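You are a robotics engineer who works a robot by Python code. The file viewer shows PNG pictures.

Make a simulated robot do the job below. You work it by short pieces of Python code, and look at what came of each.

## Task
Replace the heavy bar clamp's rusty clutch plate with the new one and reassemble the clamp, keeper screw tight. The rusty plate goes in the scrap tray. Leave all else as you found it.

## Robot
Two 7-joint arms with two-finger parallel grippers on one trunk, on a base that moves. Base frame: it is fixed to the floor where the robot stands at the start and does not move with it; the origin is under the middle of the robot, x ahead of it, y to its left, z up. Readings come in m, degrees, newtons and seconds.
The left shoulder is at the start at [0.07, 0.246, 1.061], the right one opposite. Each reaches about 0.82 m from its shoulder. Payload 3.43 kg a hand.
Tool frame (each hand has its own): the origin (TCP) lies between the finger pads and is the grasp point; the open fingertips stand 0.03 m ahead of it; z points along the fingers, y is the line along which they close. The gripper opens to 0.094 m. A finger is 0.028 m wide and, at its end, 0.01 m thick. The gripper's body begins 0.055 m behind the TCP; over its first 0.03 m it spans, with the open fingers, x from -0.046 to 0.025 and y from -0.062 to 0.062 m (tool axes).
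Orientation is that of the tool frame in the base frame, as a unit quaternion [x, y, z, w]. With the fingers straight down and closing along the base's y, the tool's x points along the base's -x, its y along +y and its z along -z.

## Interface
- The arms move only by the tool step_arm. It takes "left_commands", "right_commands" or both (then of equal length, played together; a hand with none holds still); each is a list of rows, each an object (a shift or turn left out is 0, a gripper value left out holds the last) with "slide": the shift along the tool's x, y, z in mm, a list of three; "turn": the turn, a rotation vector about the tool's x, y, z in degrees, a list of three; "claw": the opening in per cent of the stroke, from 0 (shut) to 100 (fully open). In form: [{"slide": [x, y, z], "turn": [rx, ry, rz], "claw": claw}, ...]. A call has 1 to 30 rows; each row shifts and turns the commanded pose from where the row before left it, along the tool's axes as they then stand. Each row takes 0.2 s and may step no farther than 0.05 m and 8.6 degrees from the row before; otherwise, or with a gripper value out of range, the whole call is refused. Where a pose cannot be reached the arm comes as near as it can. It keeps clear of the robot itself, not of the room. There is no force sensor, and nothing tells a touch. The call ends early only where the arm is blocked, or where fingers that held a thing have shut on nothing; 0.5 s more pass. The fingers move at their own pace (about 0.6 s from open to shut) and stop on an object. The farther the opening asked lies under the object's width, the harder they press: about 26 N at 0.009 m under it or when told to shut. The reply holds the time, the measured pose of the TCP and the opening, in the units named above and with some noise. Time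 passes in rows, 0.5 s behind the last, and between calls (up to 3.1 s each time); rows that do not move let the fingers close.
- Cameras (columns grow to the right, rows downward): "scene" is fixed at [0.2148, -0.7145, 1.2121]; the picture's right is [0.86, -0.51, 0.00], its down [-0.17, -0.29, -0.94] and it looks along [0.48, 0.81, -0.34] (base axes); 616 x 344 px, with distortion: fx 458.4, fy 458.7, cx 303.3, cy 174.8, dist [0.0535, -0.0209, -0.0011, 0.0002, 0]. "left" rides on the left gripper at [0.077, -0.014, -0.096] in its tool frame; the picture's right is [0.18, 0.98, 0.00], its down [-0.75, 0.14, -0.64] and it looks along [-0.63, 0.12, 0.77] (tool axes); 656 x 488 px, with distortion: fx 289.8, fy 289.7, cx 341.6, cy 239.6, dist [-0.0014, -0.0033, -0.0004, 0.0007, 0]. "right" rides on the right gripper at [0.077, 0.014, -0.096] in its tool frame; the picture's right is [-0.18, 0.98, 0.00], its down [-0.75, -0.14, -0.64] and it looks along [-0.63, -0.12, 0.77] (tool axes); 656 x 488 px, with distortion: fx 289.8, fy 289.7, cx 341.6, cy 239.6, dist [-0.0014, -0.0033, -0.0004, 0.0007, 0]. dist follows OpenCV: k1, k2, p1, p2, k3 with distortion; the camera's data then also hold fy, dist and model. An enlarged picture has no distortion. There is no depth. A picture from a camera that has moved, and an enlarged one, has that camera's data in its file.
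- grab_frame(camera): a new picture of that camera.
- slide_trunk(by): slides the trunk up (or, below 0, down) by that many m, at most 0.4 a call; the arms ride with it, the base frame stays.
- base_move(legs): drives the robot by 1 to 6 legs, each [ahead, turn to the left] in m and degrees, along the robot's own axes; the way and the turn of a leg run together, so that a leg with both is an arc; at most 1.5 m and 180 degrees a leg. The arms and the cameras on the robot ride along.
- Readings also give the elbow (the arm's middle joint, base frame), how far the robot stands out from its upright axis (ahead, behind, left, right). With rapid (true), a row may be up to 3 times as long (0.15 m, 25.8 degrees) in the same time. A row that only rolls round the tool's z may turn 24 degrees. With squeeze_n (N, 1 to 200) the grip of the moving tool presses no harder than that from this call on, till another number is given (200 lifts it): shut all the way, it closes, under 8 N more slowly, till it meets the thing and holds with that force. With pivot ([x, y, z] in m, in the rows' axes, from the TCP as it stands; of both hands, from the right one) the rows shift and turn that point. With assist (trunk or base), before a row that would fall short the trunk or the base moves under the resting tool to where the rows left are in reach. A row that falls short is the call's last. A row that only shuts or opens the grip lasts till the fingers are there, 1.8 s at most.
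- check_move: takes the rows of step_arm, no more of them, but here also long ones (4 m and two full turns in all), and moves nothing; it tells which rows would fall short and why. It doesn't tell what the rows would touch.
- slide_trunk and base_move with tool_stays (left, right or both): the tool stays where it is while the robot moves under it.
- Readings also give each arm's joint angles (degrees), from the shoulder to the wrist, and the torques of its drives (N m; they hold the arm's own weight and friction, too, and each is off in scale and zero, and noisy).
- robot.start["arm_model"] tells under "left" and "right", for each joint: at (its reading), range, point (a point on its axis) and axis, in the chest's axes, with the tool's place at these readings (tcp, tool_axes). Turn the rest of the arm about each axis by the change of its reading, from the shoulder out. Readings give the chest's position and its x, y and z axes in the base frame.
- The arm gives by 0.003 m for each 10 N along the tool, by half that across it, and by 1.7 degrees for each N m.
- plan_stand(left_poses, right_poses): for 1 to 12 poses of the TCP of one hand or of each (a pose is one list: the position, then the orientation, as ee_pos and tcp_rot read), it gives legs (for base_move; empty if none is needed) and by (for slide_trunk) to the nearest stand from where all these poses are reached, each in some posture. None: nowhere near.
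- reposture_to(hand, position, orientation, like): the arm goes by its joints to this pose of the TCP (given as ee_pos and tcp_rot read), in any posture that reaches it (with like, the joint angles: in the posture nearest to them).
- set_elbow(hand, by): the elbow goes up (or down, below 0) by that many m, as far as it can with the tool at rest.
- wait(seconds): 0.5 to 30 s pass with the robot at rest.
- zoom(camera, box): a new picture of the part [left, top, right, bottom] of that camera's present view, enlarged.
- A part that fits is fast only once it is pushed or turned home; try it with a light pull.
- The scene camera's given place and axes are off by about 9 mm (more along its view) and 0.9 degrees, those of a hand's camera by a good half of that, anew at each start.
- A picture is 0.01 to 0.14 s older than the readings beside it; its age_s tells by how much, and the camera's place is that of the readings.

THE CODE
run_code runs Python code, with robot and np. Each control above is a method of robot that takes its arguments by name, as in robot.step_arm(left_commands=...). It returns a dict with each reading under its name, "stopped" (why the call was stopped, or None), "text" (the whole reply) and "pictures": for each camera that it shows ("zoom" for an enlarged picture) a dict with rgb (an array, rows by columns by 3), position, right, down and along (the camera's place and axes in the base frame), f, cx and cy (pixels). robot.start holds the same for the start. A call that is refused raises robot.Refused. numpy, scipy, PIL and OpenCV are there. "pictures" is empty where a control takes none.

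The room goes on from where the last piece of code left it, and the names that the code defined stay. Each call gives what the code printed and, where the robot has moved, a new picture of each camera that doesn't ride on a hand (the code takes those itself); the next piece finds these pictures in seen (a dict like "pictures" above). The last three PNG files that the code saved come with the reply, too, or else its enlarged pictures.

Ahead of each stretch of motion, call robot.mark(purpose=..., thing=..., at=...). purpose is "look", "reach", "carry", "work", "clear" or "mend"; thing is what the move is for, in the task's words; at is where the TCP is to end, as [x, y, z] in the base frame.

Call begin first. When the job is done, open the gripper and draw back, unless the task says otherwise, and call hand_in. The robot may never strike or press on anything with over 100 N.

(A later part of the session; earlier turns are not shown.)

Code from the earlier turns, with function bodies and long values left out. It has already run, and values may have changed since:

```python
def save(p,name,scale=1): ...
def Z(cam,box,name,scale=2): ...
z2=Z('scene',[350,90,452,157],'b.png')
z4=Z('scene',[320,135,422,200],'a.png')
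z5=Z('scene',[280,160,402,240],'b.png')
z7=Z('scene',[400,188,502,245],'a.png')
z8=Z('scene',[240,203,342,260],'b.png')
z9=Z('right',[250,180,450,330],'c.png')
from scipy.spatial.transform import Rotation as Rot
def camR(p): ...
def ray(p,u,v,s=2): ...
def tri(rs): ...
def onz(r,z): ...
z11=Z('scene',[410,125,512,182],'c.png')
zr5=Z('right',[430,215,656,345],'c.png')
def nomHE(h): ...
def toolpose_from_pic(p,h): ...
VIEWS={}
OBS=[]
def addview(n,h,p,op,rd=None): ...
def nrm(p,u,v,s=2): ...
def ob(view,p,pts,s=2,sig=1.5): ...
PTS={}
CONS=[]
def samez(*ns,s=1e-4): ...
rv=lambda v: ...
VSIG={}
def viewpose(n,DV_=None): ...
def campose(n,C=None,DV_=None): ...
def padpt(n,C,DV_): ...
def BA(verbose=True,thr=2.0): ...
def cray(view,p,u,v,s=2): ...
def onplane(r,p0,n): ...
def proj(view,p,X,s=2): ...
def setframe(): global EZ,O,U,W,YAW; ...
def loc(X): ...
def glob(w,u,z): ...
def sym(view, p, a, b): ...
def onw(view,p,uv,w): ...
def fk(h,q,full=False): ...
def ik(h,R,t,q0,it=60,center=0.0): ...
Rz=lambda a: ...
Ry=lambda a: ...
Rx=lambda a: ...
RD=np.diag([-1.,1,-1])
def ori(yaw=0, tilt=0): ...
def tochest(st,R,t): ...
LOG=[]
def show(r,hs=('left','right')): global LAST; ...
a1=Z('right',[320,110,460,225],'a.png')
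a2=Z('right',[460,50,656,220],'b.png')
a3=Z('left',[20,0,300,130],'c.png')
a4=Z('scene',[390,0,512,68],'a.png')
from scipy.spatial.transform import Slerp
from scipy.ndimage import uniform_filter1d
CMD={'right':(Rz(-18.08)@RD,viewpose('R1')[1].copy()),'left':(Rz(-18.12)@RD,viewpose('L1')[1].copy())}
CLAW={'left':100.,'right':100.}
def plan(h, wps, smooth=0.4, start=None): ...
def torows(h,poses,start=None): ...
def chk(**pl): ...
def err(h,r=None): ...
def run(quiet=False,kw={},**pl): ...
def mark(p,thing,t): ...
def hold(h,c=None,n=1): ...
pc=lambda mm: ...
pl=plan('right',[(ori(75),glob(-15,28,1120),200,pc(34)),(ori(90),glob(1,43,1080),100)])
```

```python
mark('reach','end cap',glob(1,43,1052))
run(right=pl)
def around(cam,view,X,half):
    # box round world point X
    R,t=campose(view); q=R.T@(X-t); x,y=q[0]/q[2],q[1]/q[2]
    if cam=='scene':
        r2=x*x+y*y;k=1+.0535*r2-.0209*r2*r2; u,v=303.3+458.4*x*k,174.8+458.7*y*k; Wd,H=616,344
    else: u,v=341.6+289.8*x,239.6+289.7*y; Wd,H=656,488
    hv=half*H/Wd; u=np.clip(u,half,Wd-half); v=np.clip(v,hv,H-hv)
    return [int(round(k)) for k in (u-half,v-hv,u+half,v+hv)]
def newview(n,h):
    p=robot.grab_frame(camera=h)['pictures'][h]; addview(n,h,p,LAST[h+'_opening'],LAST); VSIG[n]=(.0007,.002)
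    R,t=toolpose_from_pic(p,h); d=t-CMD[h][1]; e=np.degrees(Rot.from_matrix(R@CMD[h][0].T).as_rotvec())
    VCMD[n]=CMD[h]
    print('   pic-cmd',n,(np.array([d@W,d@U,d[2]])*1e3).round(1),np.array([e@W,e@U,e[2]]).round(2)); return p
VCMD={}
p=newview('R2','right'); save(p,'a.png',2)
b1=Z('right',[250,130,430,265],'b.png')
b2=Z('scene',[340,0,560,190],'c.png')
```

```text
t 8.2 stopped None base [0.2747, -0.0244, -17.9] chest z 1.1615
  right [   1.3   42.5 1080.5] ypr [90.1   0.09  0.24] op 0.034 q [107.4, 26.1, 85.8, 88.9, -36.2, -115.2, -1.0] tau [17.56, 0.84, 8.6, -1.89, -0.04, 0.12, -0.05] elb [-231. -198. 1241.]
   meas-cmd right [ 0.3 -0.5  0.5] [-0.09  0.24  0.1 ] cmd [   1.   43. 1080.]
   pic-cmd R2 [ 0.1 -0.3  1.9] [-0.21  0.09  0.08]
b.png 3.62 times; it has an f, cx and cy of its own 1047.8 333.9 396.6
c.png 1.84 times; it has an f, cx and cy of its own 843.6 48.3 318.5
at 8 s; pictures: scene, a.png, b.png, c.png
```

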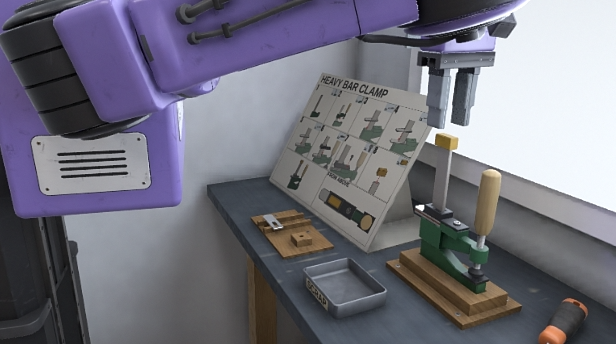

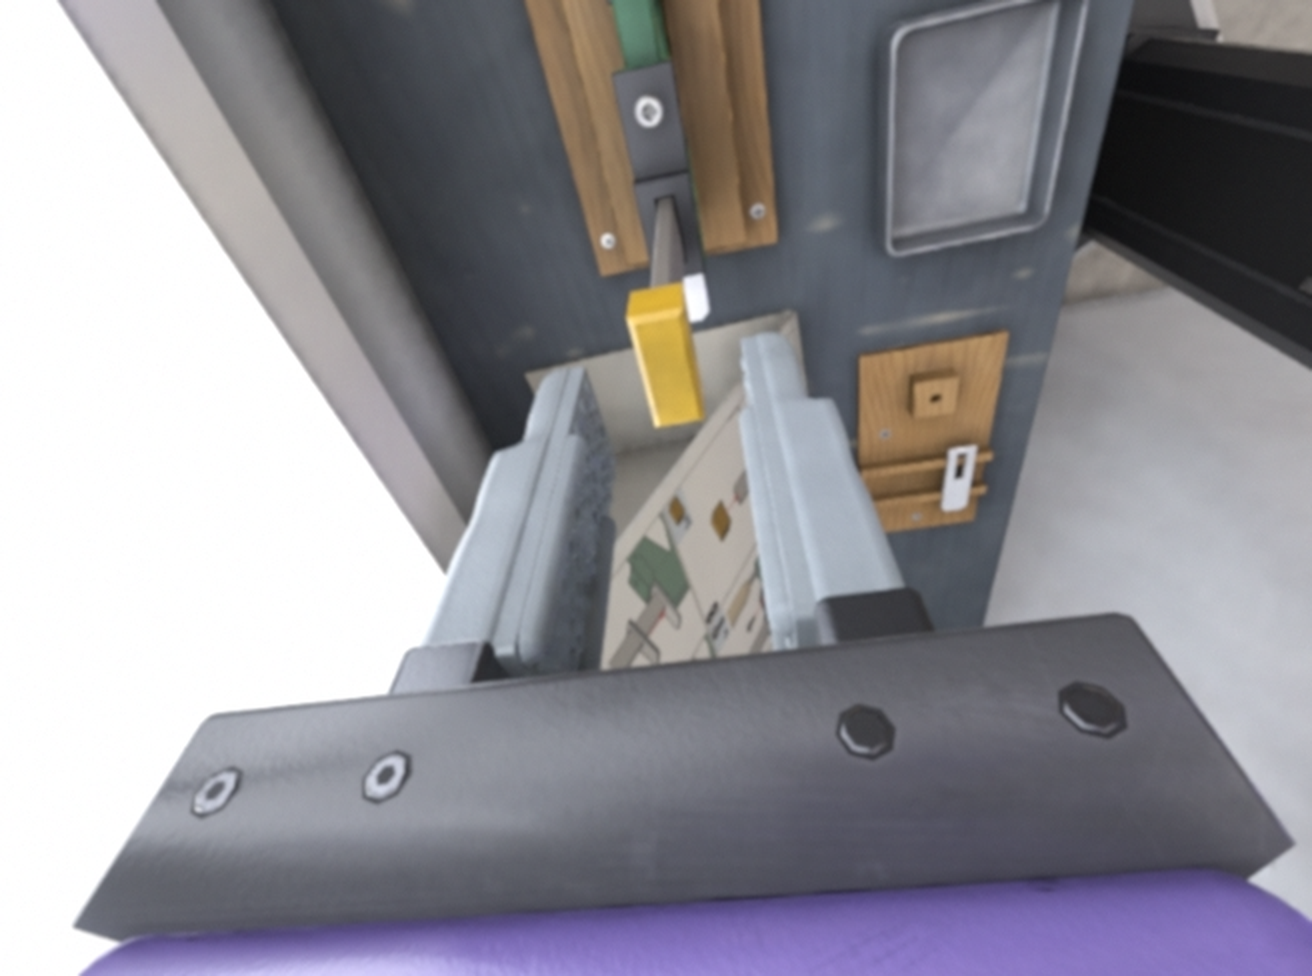

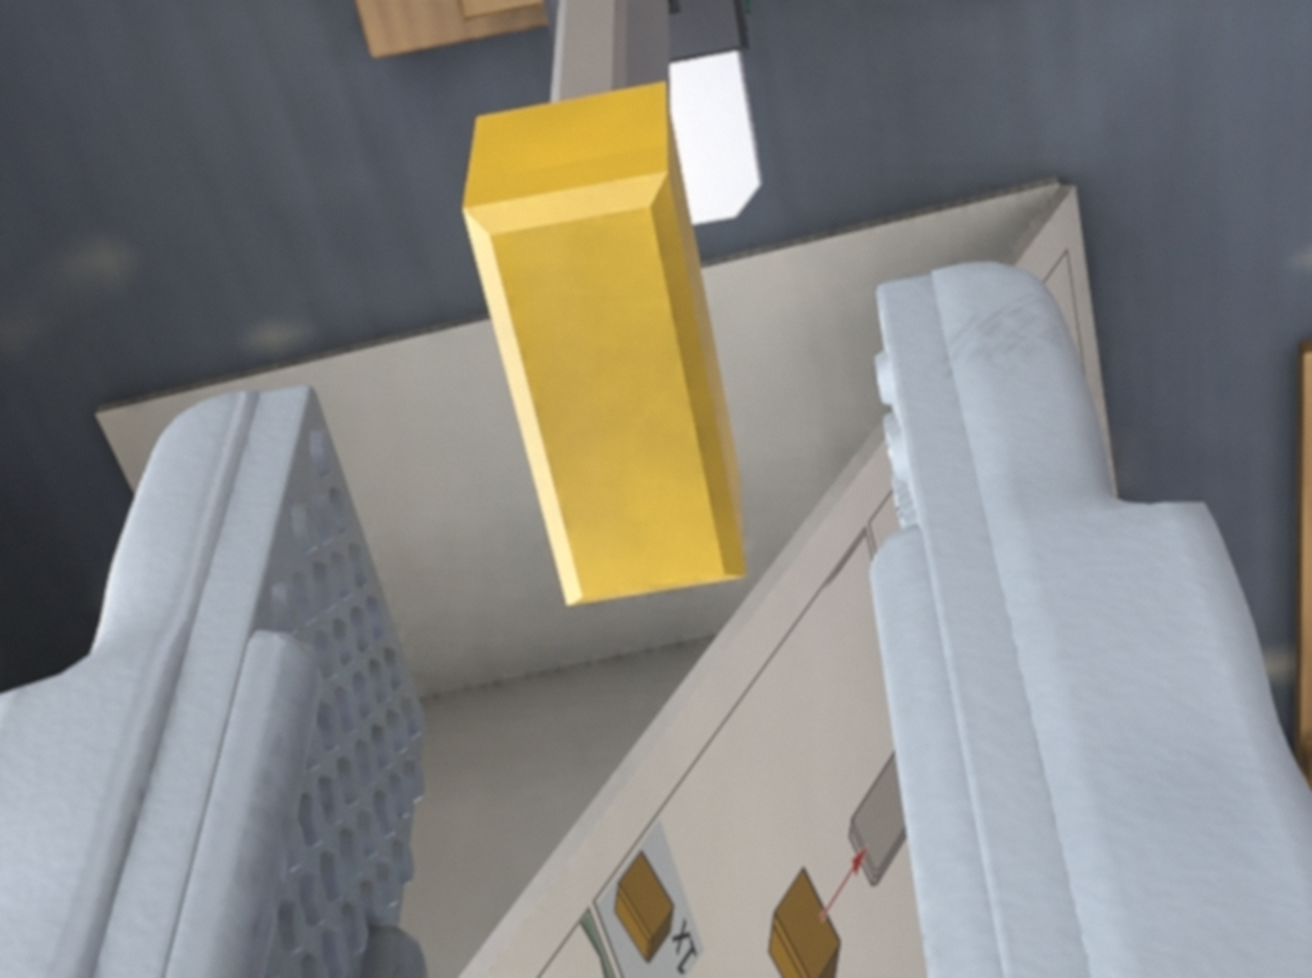

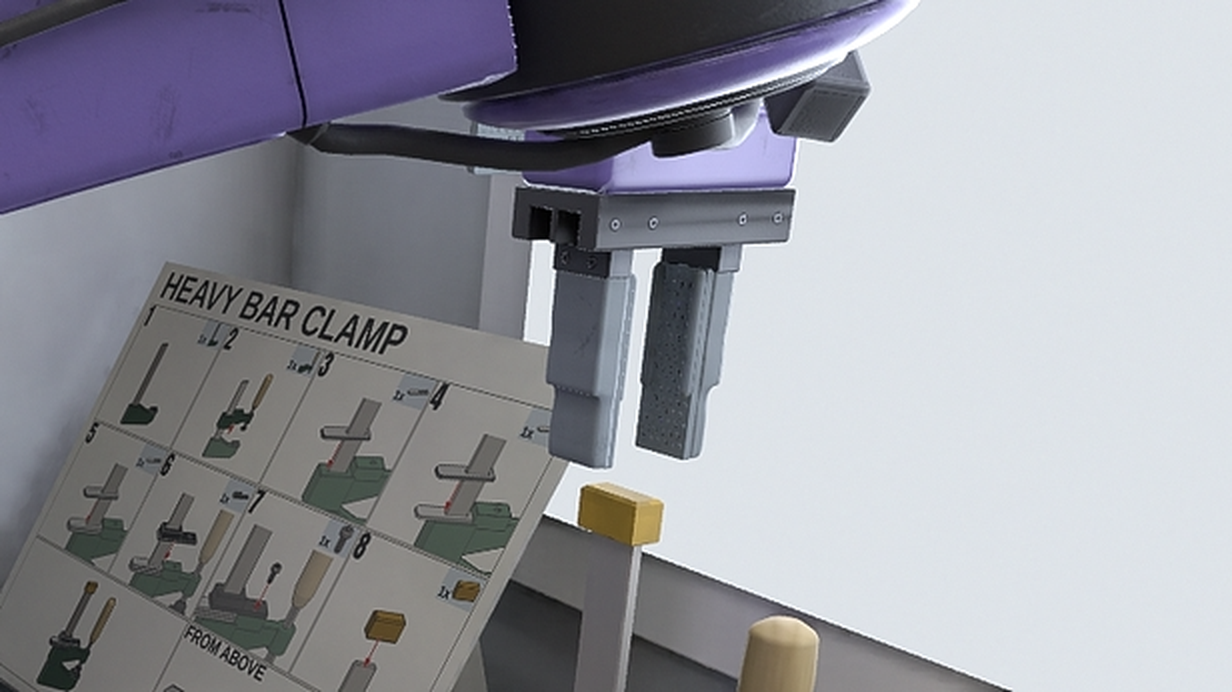

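```python
b3=Z('right',[270,20,410,130],'a.png')
b4=Z('right',[400,160,540,270],'b.png')
b5=Z('scene',[400,100,502,157],'c.png')
```

```text
a.png 4.42 times; it has an f, cx and cy of its own 1281.9 335.7 973.3
b.png 4.44 times; it has an f, cx and cy of its own 1286.9 -242.2 353.4
c.png 6.09 times; it has an f, cx and cy of its own 2792.7 -585.1 453.1
at 8 s; pictures: a.png, b.png, c.png
```

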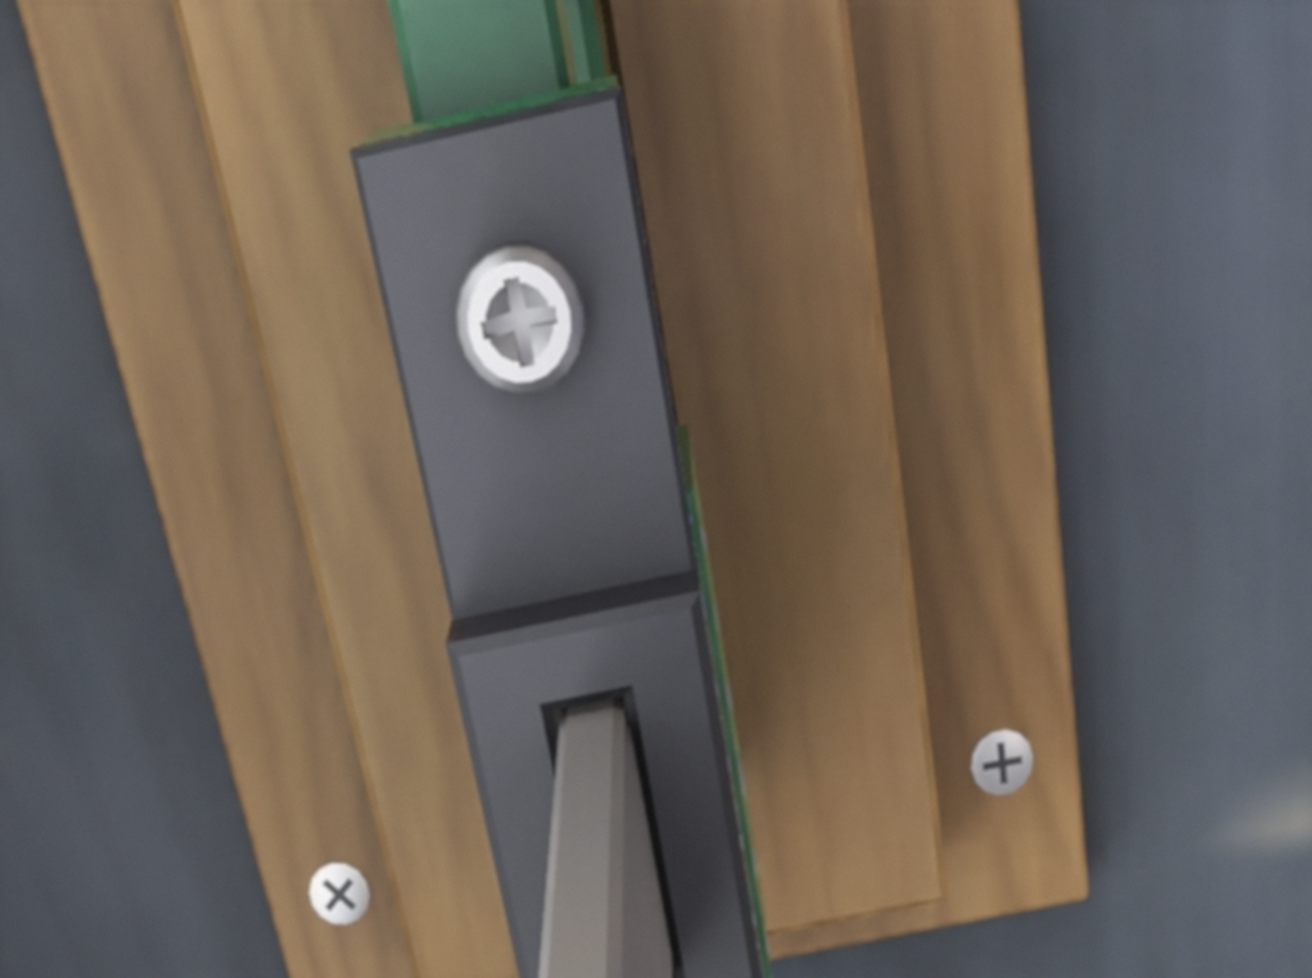

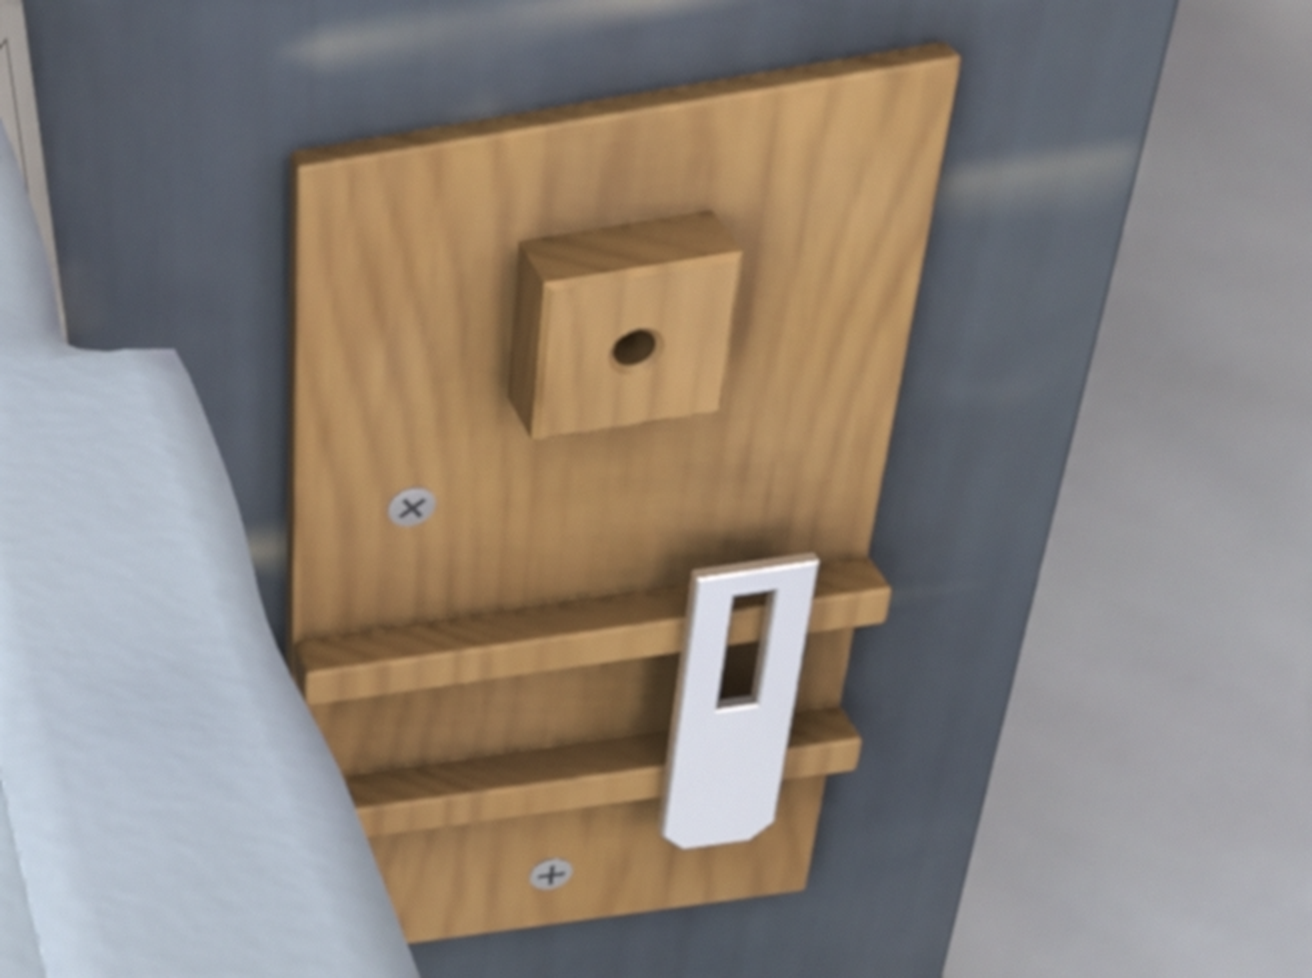

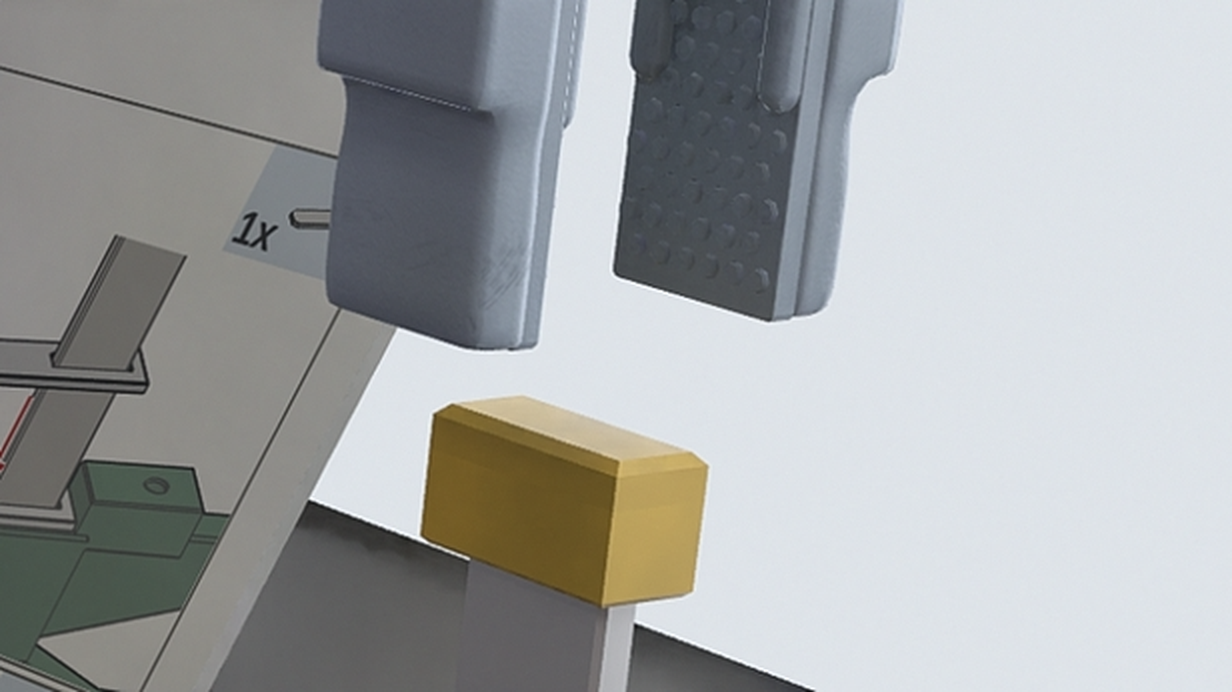

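```python
b6=Z('right',[298,36,352,76],'a.png')
b7=Z('scene',[380,0,560,100],'b.png')
```

```text
a.png 12.12 times; it has an f, cx and cy of its own 3512.3 530.3 2471.8
b.png 3.48 times; it has an f, cx and cy of its own 1595.8 -264.1 602.0
at 8 s; pictures: a.png, b.png
```

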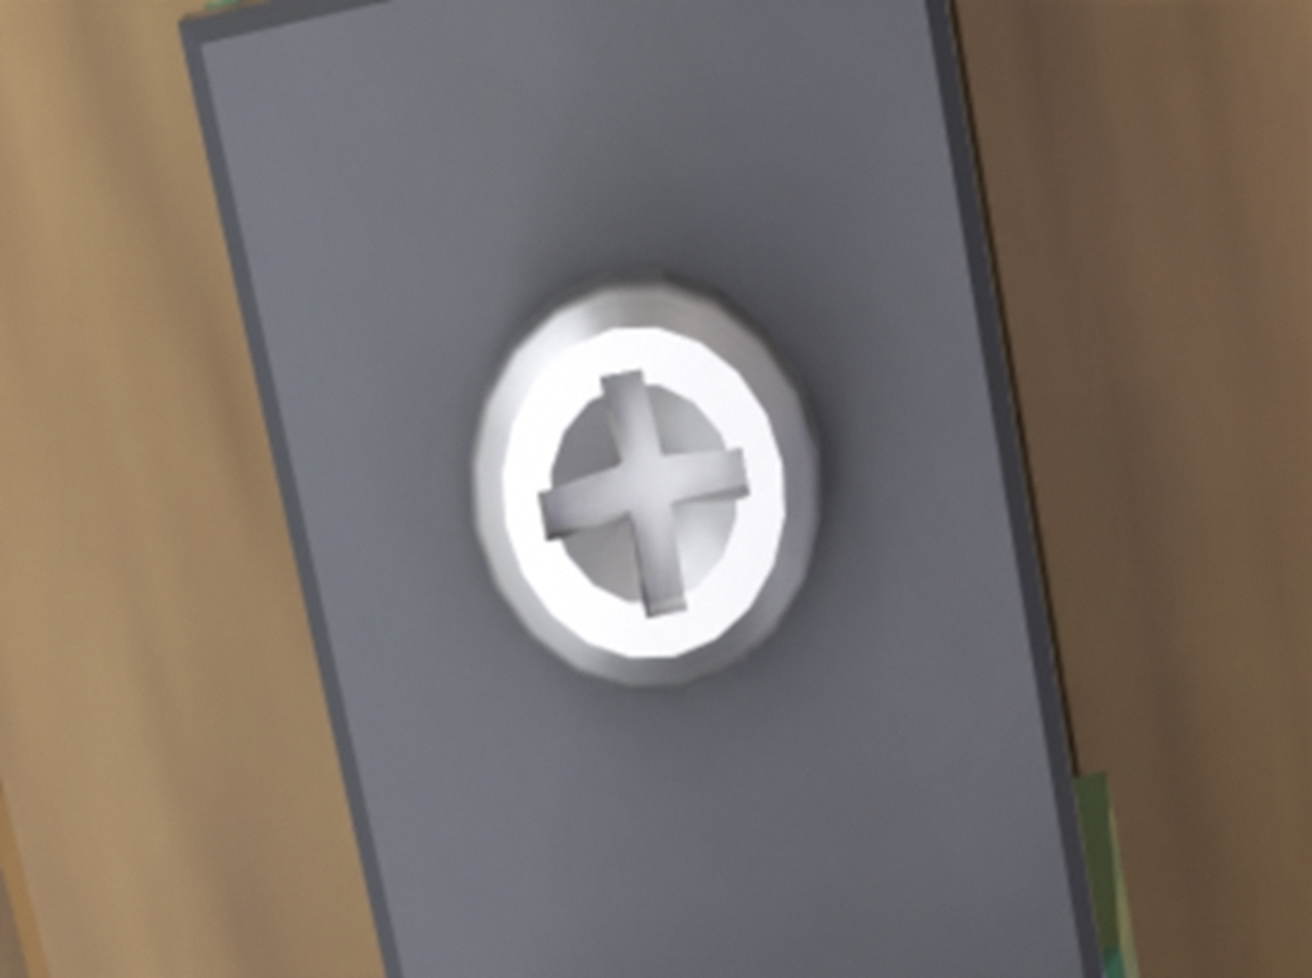

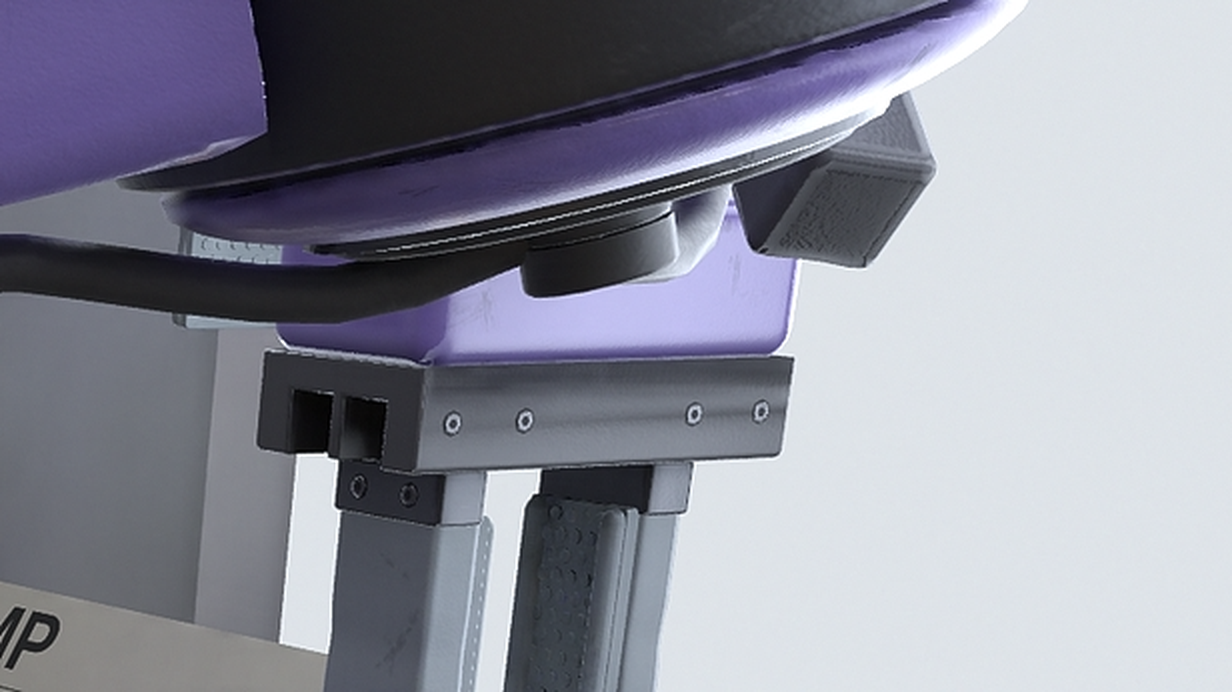

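```python
ob('R2',b1,{'capFRt':(669,174),'capBRt':(463,209),'capFLt':(746,575,2),'capBLt':(567,606,2),'capFRb':(665,82,2),'bdR':(1067,251),'@R2:+-':(312,385,2.5),'@R2:++':(876,284,2.5),'@R2:--':(428,716,4)})
ob('R2',b3,dict(ssL=(1002,763),ssBL=(339,894),ks=(519,322),kfFR=(618,92,2),kfBR=(352,150,2),kbFR=(698,590,2),kbBR=(448,642,2)))
ob('L1',a3,dict(ssBL=(1038,286)))
ob('S',z7,dict(kfFR=(693,509,2),kfBR=(840,477,2),kbFR=(503,321,2),kbBR=(645,293,2)))
ob('R2',b4,dict(hole=(635,349),hs1=(412,508),hs2=(551,875),np1=(818,559,2.5),np2=(694,577,2.5),hbFR=(959,55,2.5),hbBR=(298,165,2.5),hbFL=(804,889,2.5)))
ob('S',b5,{'@R2:+-':(773,323,2.5),'@R2:--':(612,275,2.5),'@R2:++':(537,348,2.5)})
OBS[:]=[o for o in OBS if not(o[0]=='R0' and o[1]=='ks')]
BA(False)
def L(*ns):
    for n in ns: print(n,loc(PTS[n]))
L('capFRt','capFLt','capBRt','capBLt','capFRb','ks','kfFR','kfBR','kbFR','kbBR','hole','np1','np2')
print('tool',loc(viewpose('R2')[1]))
def intool(v,X): R,t=viewpose(v); return (R.T@(X-t)*1e3).round(2)
print('cap in tool',intool('R2',np.mean([PTS[n] for n in('capFRt','capFLt','capBRt','capBLt')],0)))
print('cross',[loc(onz(cray('R2',b6,*uv),PTS['ks'][2])) for uv in[(621,373),(667,613),(543,517),(746,470),(475,480),(820,480)]])
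R,t=viewpose('R2')
for y in (0,.014,.028):
  print('camera body',y,[intool('R2',onplane(cray('S',b7,*uv),t+R[:,1]*y,R[:,1])) for uv in[(756,250),(828,155),(733,190),(868,268),(935,168),(908,92)]])
print('body',[intool('R2',onplane(cray('S',b7,*uv),t+R[:,2]*-.055,R[:,2])) for uv in[(416,472),(781,456),(258,448)]])
```

```text
rms 0.42868865874893736 cost 41.39939266531815
  big R1 bd4R [-1.2 -2.1]
S [-2.3   0.94 14.75] [ 0.33  0.33 -0.49] +- [0.92 0.92 1.07] [0.06 0.07 0.07]
left [-3.29  4.93  1.08] [-0.68  0.5  -0.22] +- [0.39 0.38 0.65] [0.14 0.13 0.09]
right [-3.31  1.51  8.32] [-0.01  0.22  0.39] +- [0.26 0.24 0.61] [0.08 0.08 0.07]
pad [-0.21  0.82 -0.16] [] +- [0.08 0.1  0.5 ] []
L0 [-0.14 -0.18  0.34] [-0.04 -0.01 -0.01]
R0 [-0.16 -0.19 -0.28] [-0.01 -0.02 -0.  ]
R1 [ 0.16 -0.11 -0.35] [-0.14  0.08 -0.05]
L1 [0.43 0.32 0.49] [ 0.08 -0.09  0.02]
R2 [-0.28  0.09 -0.16] [ 0.03  0.18 -0.01]
capFRt [  -4.8   26.3 1035. ]
capFLt [  -4.7   59.4 1034.6]
capBRt [   9.2   26.2 1034.8]
capBLt [   9.3   59.4 1034.8]
capFRb [  -4.8   26.2 1019.1]
ks [  2.    0.1 914. ]
kfFR [ -9.3 -13.5 909.3]
kfBR [ 13.2 -13.8 909.3]
kbFR [ -9.3  22.  919.1]
kbBR [ 13.3  22.  919. ]
hole [-152.3  217.6  820.4]
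np1 [-187.2  267.7  819. ]
np2 [-166.9  267.7  819. ]
tool [   0.9   42.6 1081. ]
cap in tool [-0.35 -1.57 46.22]
cross [array([  1.9,  -3. , 914. ]), array([  2. ,   3.4, 914. ]), array([  5.2,   0.2, 914. ]), array([ -1.3,   0.1, 914. ]), array([  7. ,  -1.2, 914. ]), array([ -3.5,   0.8, 914. ])]
camera body 0 [array([ 55.17,   0.  , -97.16]), array([  68.78,    0.  , -114.01]), array([  47.66,   -0.  , -107.43]), array([ 81.45,   0.  , -95.3 ]), array([  92.6 ,   -0.  , -112.39]), array([  84.37,   -0.  , -124.69])]
camera body 0.014 [array([ 68.73,  14.  , -97.87]), array([  81.93,   14.  , -114.23]), array([  61.44,   14.  , -107.84]), array([ 94.23,  14.  , -96.07]), array([ 105.05,   14.  , -112.65]), array([  97.06,   14.  , -124.59])]
camera body 0.028 [array([ 82.29,  28.  , -98.58]), array([  95.08,   28.  , -114.44]), array([  75.23,   28.  , -108.25]), array([107.  ,  28.  , -96.84]), array([ 117.49,   28.  , -112.91]), array([ 109.75,   28.  , -124.48])]
body [array([ 20.17,  43.38, -55.  ]), array([ 20.4 , -50.56, -55.  ]), array([-26.06,  44.85, -55.  ])]
at 8 s; pictures: none, as the robot has not moved
```

```python
run(right=plan('right',[(ori(90),glob(2.4,43.3,1050),60)]))
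run(right=hold('right',0,2))
mark('work','end cap',glob(2.4,43.3,1075))
c0=Z('scene',[400,112,502,169],'a.png')
run(right=plan('right',[(None,glob(2.4,43.3,1060),15)]))
c1=Z('scene',[400,112,502,169],'b.png')
c2=Z('scene',[400,188,502,245],'c.png')
```

```text
t 9.6 stopped None base [0.2747, -0.0244, -17.9] chest z 1.1615
  right [   2.3   44.3 1049.4] ypr [90.03  0.09  0.24] op 0.034 q [104.6, 26.3, 84.5, 90.1, -40.7, -111.2, -2.4] tau [17.77, 1.07, 8.68, -1.23, -0.04, 0.11, -0.04] elb [-227. -202. 1227.]
   meas-cmd right [-0.1  1.  -0.6] [-0.09  0.24  0.03] cmd [   2.4   43.3 1050. ]
t 10.4 stopped None base [0.2747, -0.0244, -17.9] chest z 1.1615
  right [   2.2   44.4 1049.3] ypr [90.03  0.09  0.24] op 0.0131 q [104.6, 26.3, 84.5, 90.1, -40.7, -111.2, -2.5] tau [18.2, 0.56, 8.66, -1.75, -0.04, -0.06, 0.0] elb [-227. -202. 1227.]
   meas-cmd right [-0.2  1.1 -0.7] [-0.09  0.24  0.03] cmd [   2.4   43.3 1050. ]
a.png 6.09 times; it has an f, cx and cy of its own 2792.7 -585.1 380.7
t 12.1 stopped None base [0.2747, -0.0244, -17.9] chest z 1.159
  right [   3.1   42.9 1059.8] ypr [90.03  0.09  0.24] op 0.0131 q [105.1, 26.3, 85.6, 89.6, -39.2, -113.3, -1.7] tau [18.99, 1.0, 8.88, -1.56, 0.14, -0.04, -0.02] elb [-230. -201. 1230.]
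   meas-cmd right [ 0.7 -0.4 -0.2] [-0.09  0.24  0.03] cmd [   2.4   43.3 1060. ]
b.png 6.09 times; it has an f, cx and cy of its own 2792.7 -585.1 380.7
c.png 6.10 times; it has an f, cx and cy of its own 2796.6 -586.5 -80.5
at 12 s; pictures: scene, a.png, b.png, c.png
```

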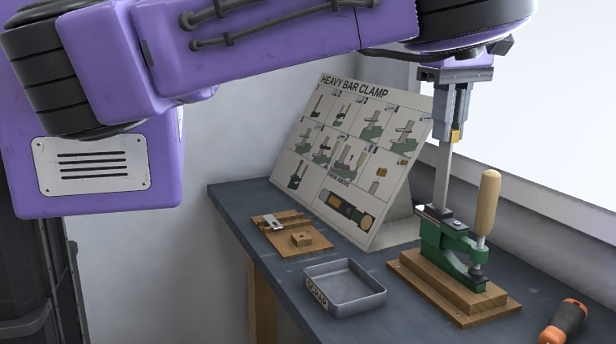

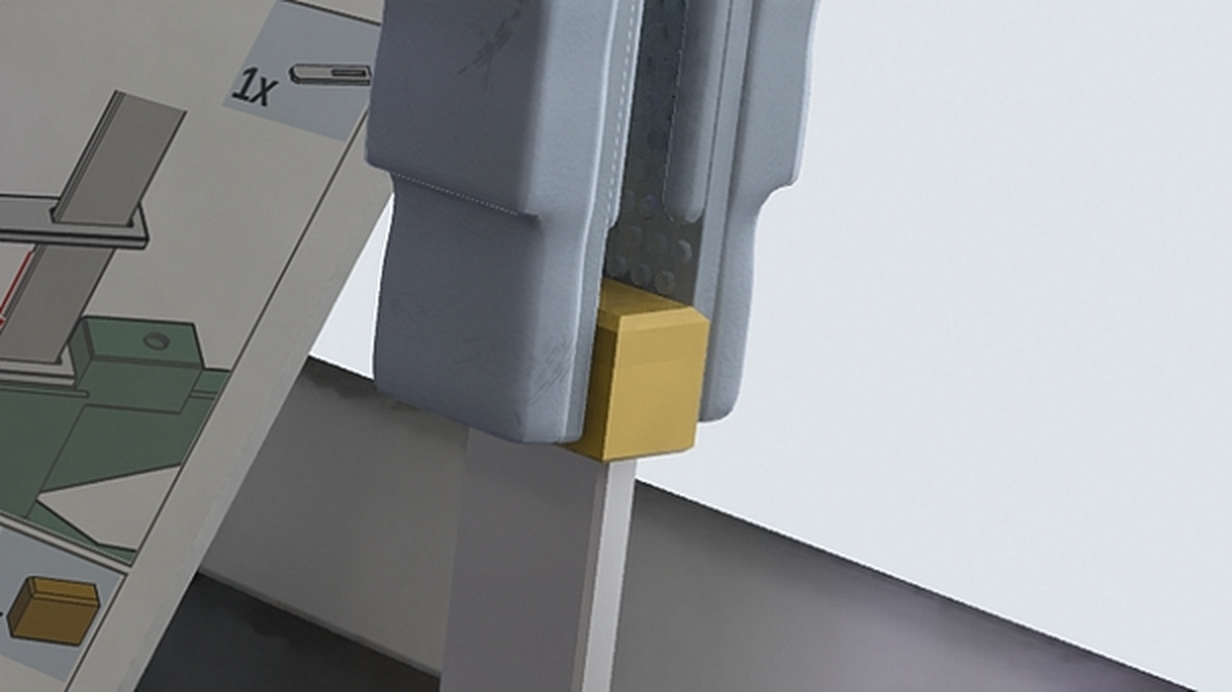

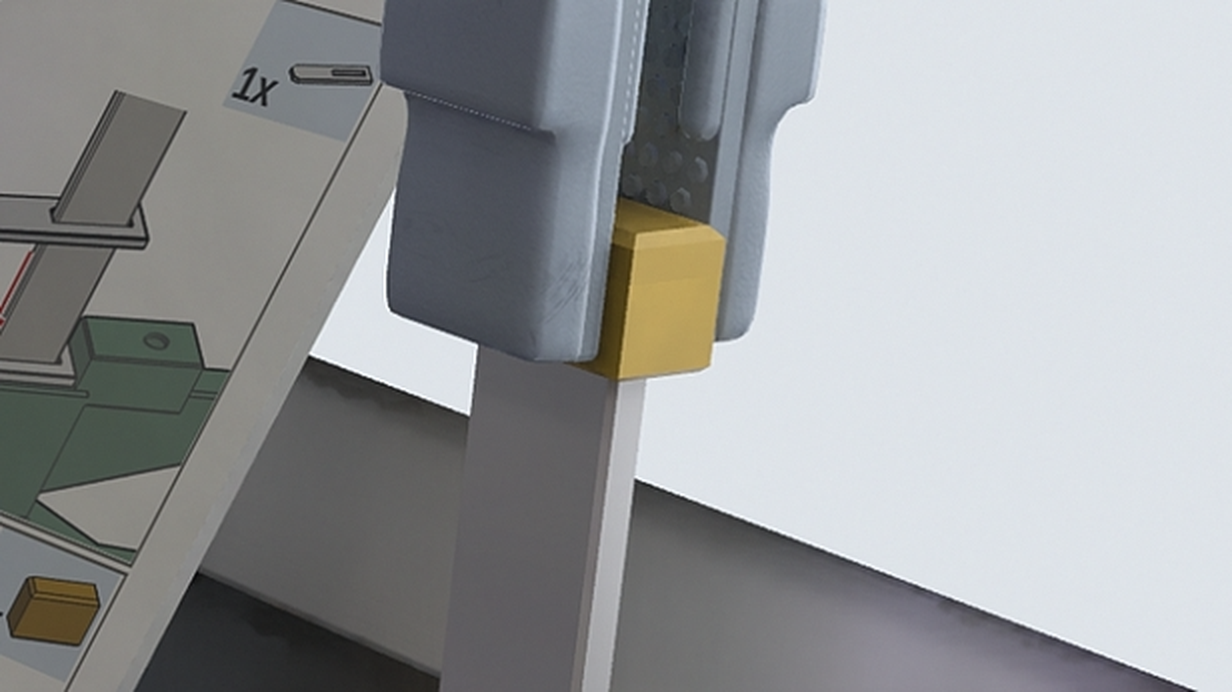

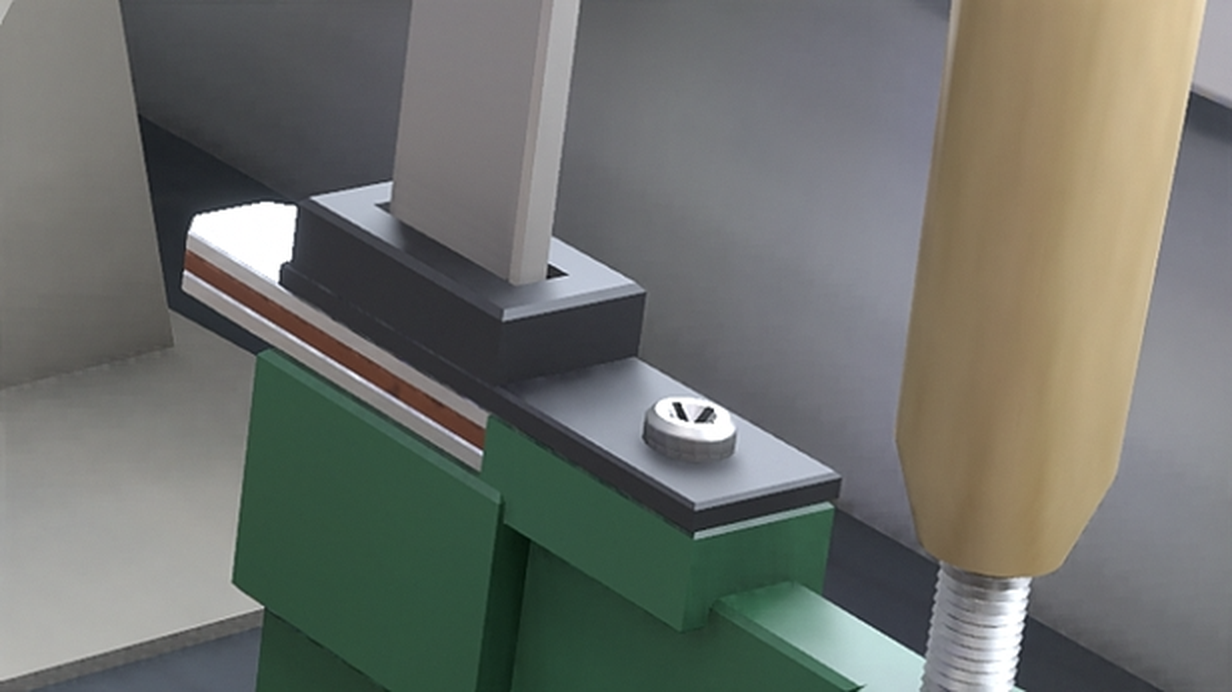

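```python
def zbelow(view,p,uv,X):
    x,e=tri([cray(view,p,*uv),(X,EZ)]); return x[2]*1e3
print('table',zbelow('S',z8,(527,683),PTS['hbFR']),zbelow('S',z8,(1132,549),PTS['hbBR']))
ZT=(zbelow('S',z8,(527,683),PTS['hbFR'])+zbelow('S',z8,(1132,549),PTS['hbBR']))/2
CAPON=glob(2.4,43.3,1050); CAPREST=glob(-110,-95,ZT+31.5+0.2)
mark('carry','end cap',CAPREST)
pl=plan('right',[(None,glob(2.4,43.3,1085),50),(None,glob(-100,-40,1060),200),(None,glob(-110,-95,950),220),(None,glob(-110,-95,845),200),(None,CAPREST,30)])
run(right=pl)
p=newview('R3','right'); save(p,'a.png',2)
c3=Z('right',[270,130,410,235],'b.png')
c4=Z('scene',[400,112,502,169],'c.png')
```

```text
table 801.365141248211 801.458638357382
t 15.5 stopped None base [0.2747, -0.0244, -17.9] chest z 1.1591
  right [-109.6  -94.8  832.5] ypr [89.94 -0.08  0.09] op 0.0131 q [80.6, 59.1, 77.2, 115.4, -78.3, -87.2, -17.5] tau [13.24, 0.47, 7.92, 1.61, -0.07, 0.09, -0.01] elb [-347. -310. 1126.]
   meas-cmd right [ 0.4  0.2 -0.6] [ 0.08  0.09 -0.06] cmd [-110.   -95.   833.1]
   pic-cmd R3 [-0.3 -0.7  0.2] [ 0.    0.11 -0.01]
b.png 4.65 times; it has an f, cx and cy of its own 1348.3 335.5 510.0
c.png 6.09 times; it has an f, cx and cy of its own 2792.7 -585.1 380.7
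at 16 s; pictures: scene, a.png, b.png, c.png
```

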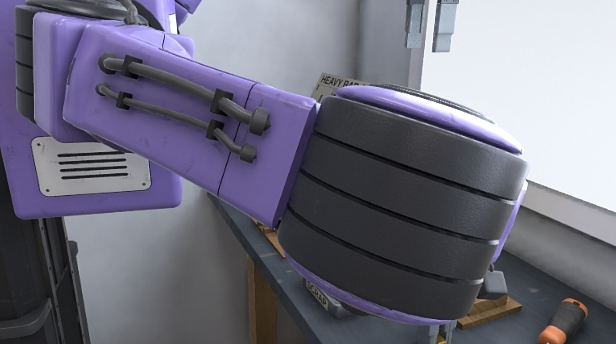

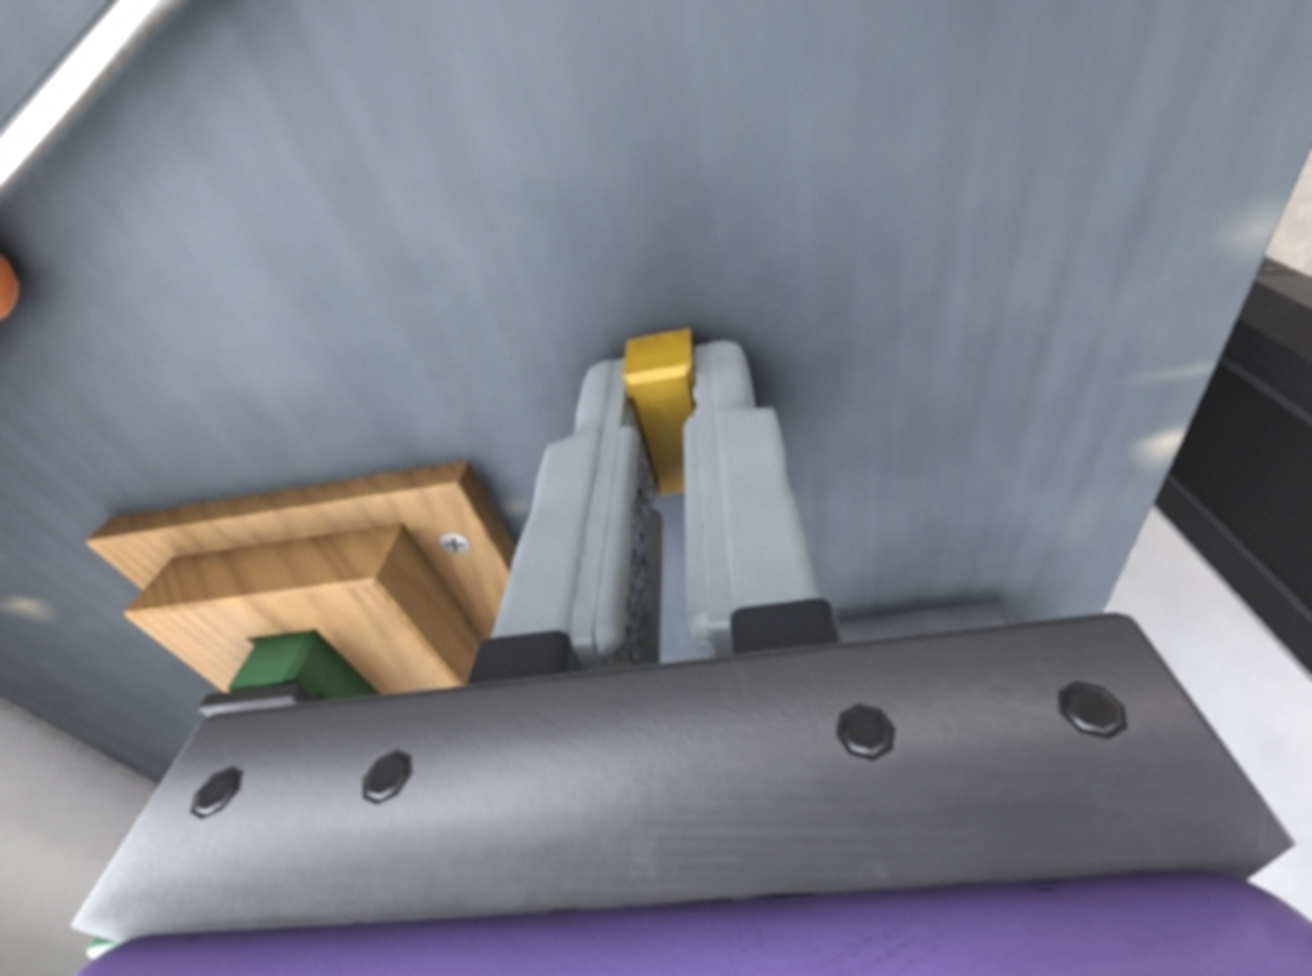

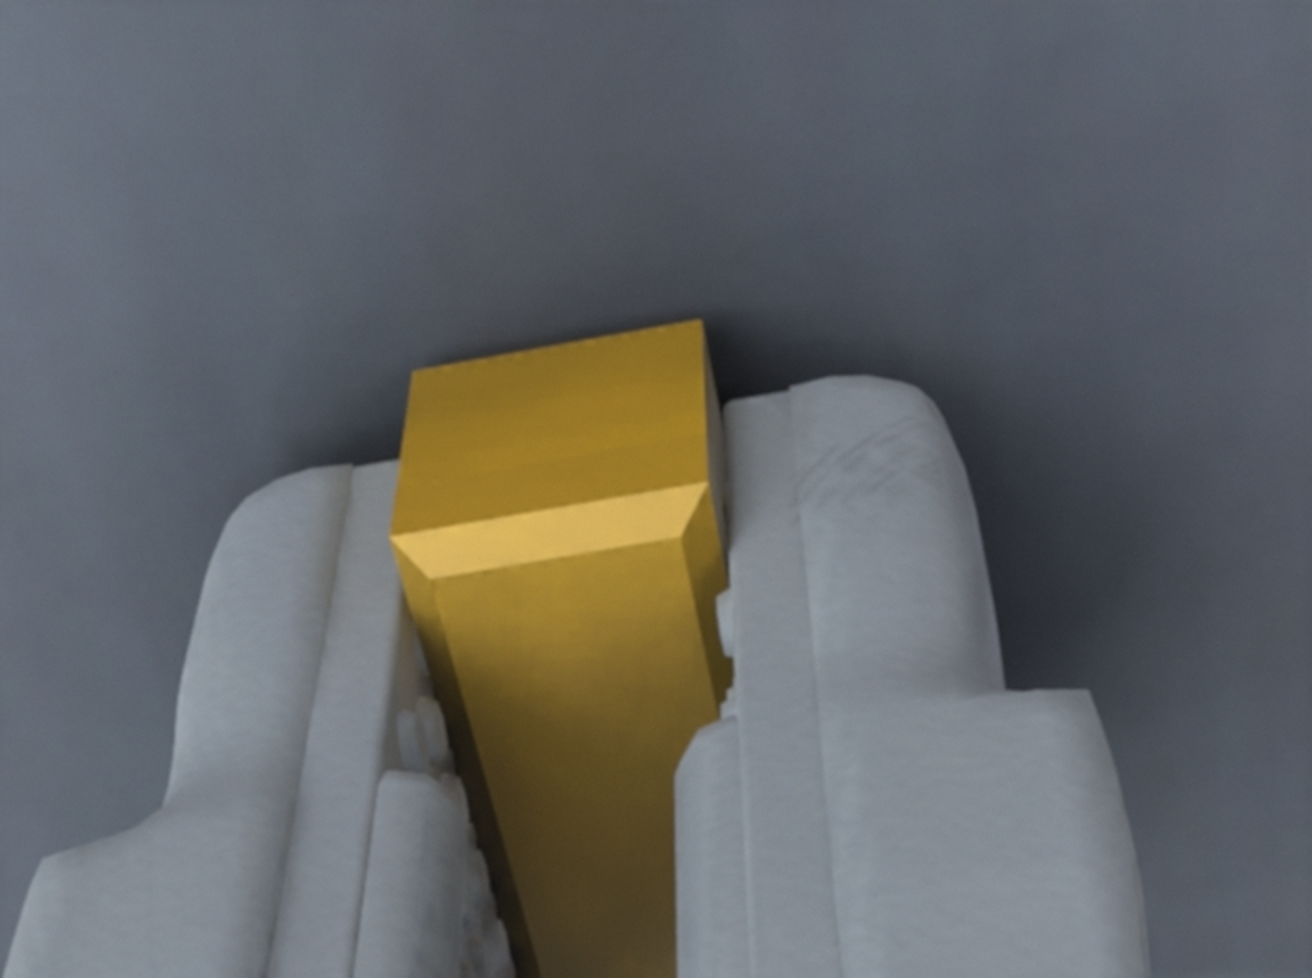

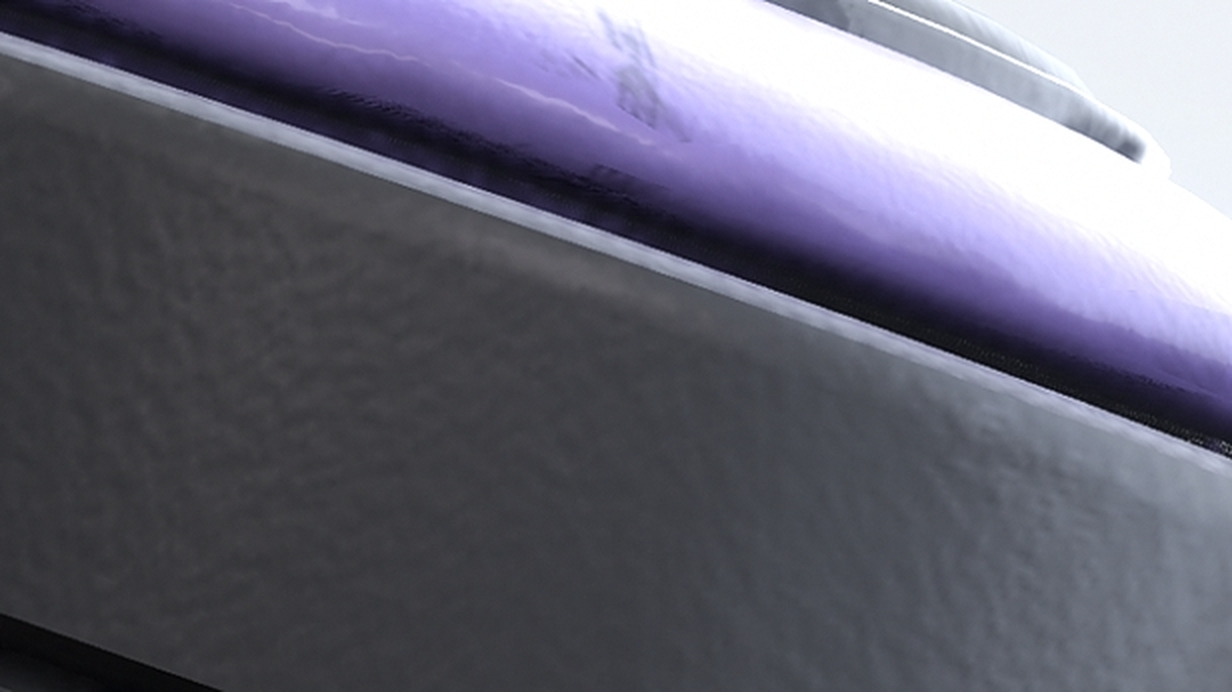

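```python
c5=Z('right',[30,200,270,360],'a.png')
c6=Z('left',[20,0,200,100],'b.png')
newview('L1b','left')
```

```text
a.png 2.70 times; it has an f, cx and cy of its own 781.2 849.1 133.8
b.png 3.54 times; it has an f, cx and cy of its own 1024.8 1157.7 922.1
   pic-cmd L1b [ 0.8 -2.   0.1] [ 0.   -0.04 -0.1 ]
at 16 s; pictures: a.png, b.png
```

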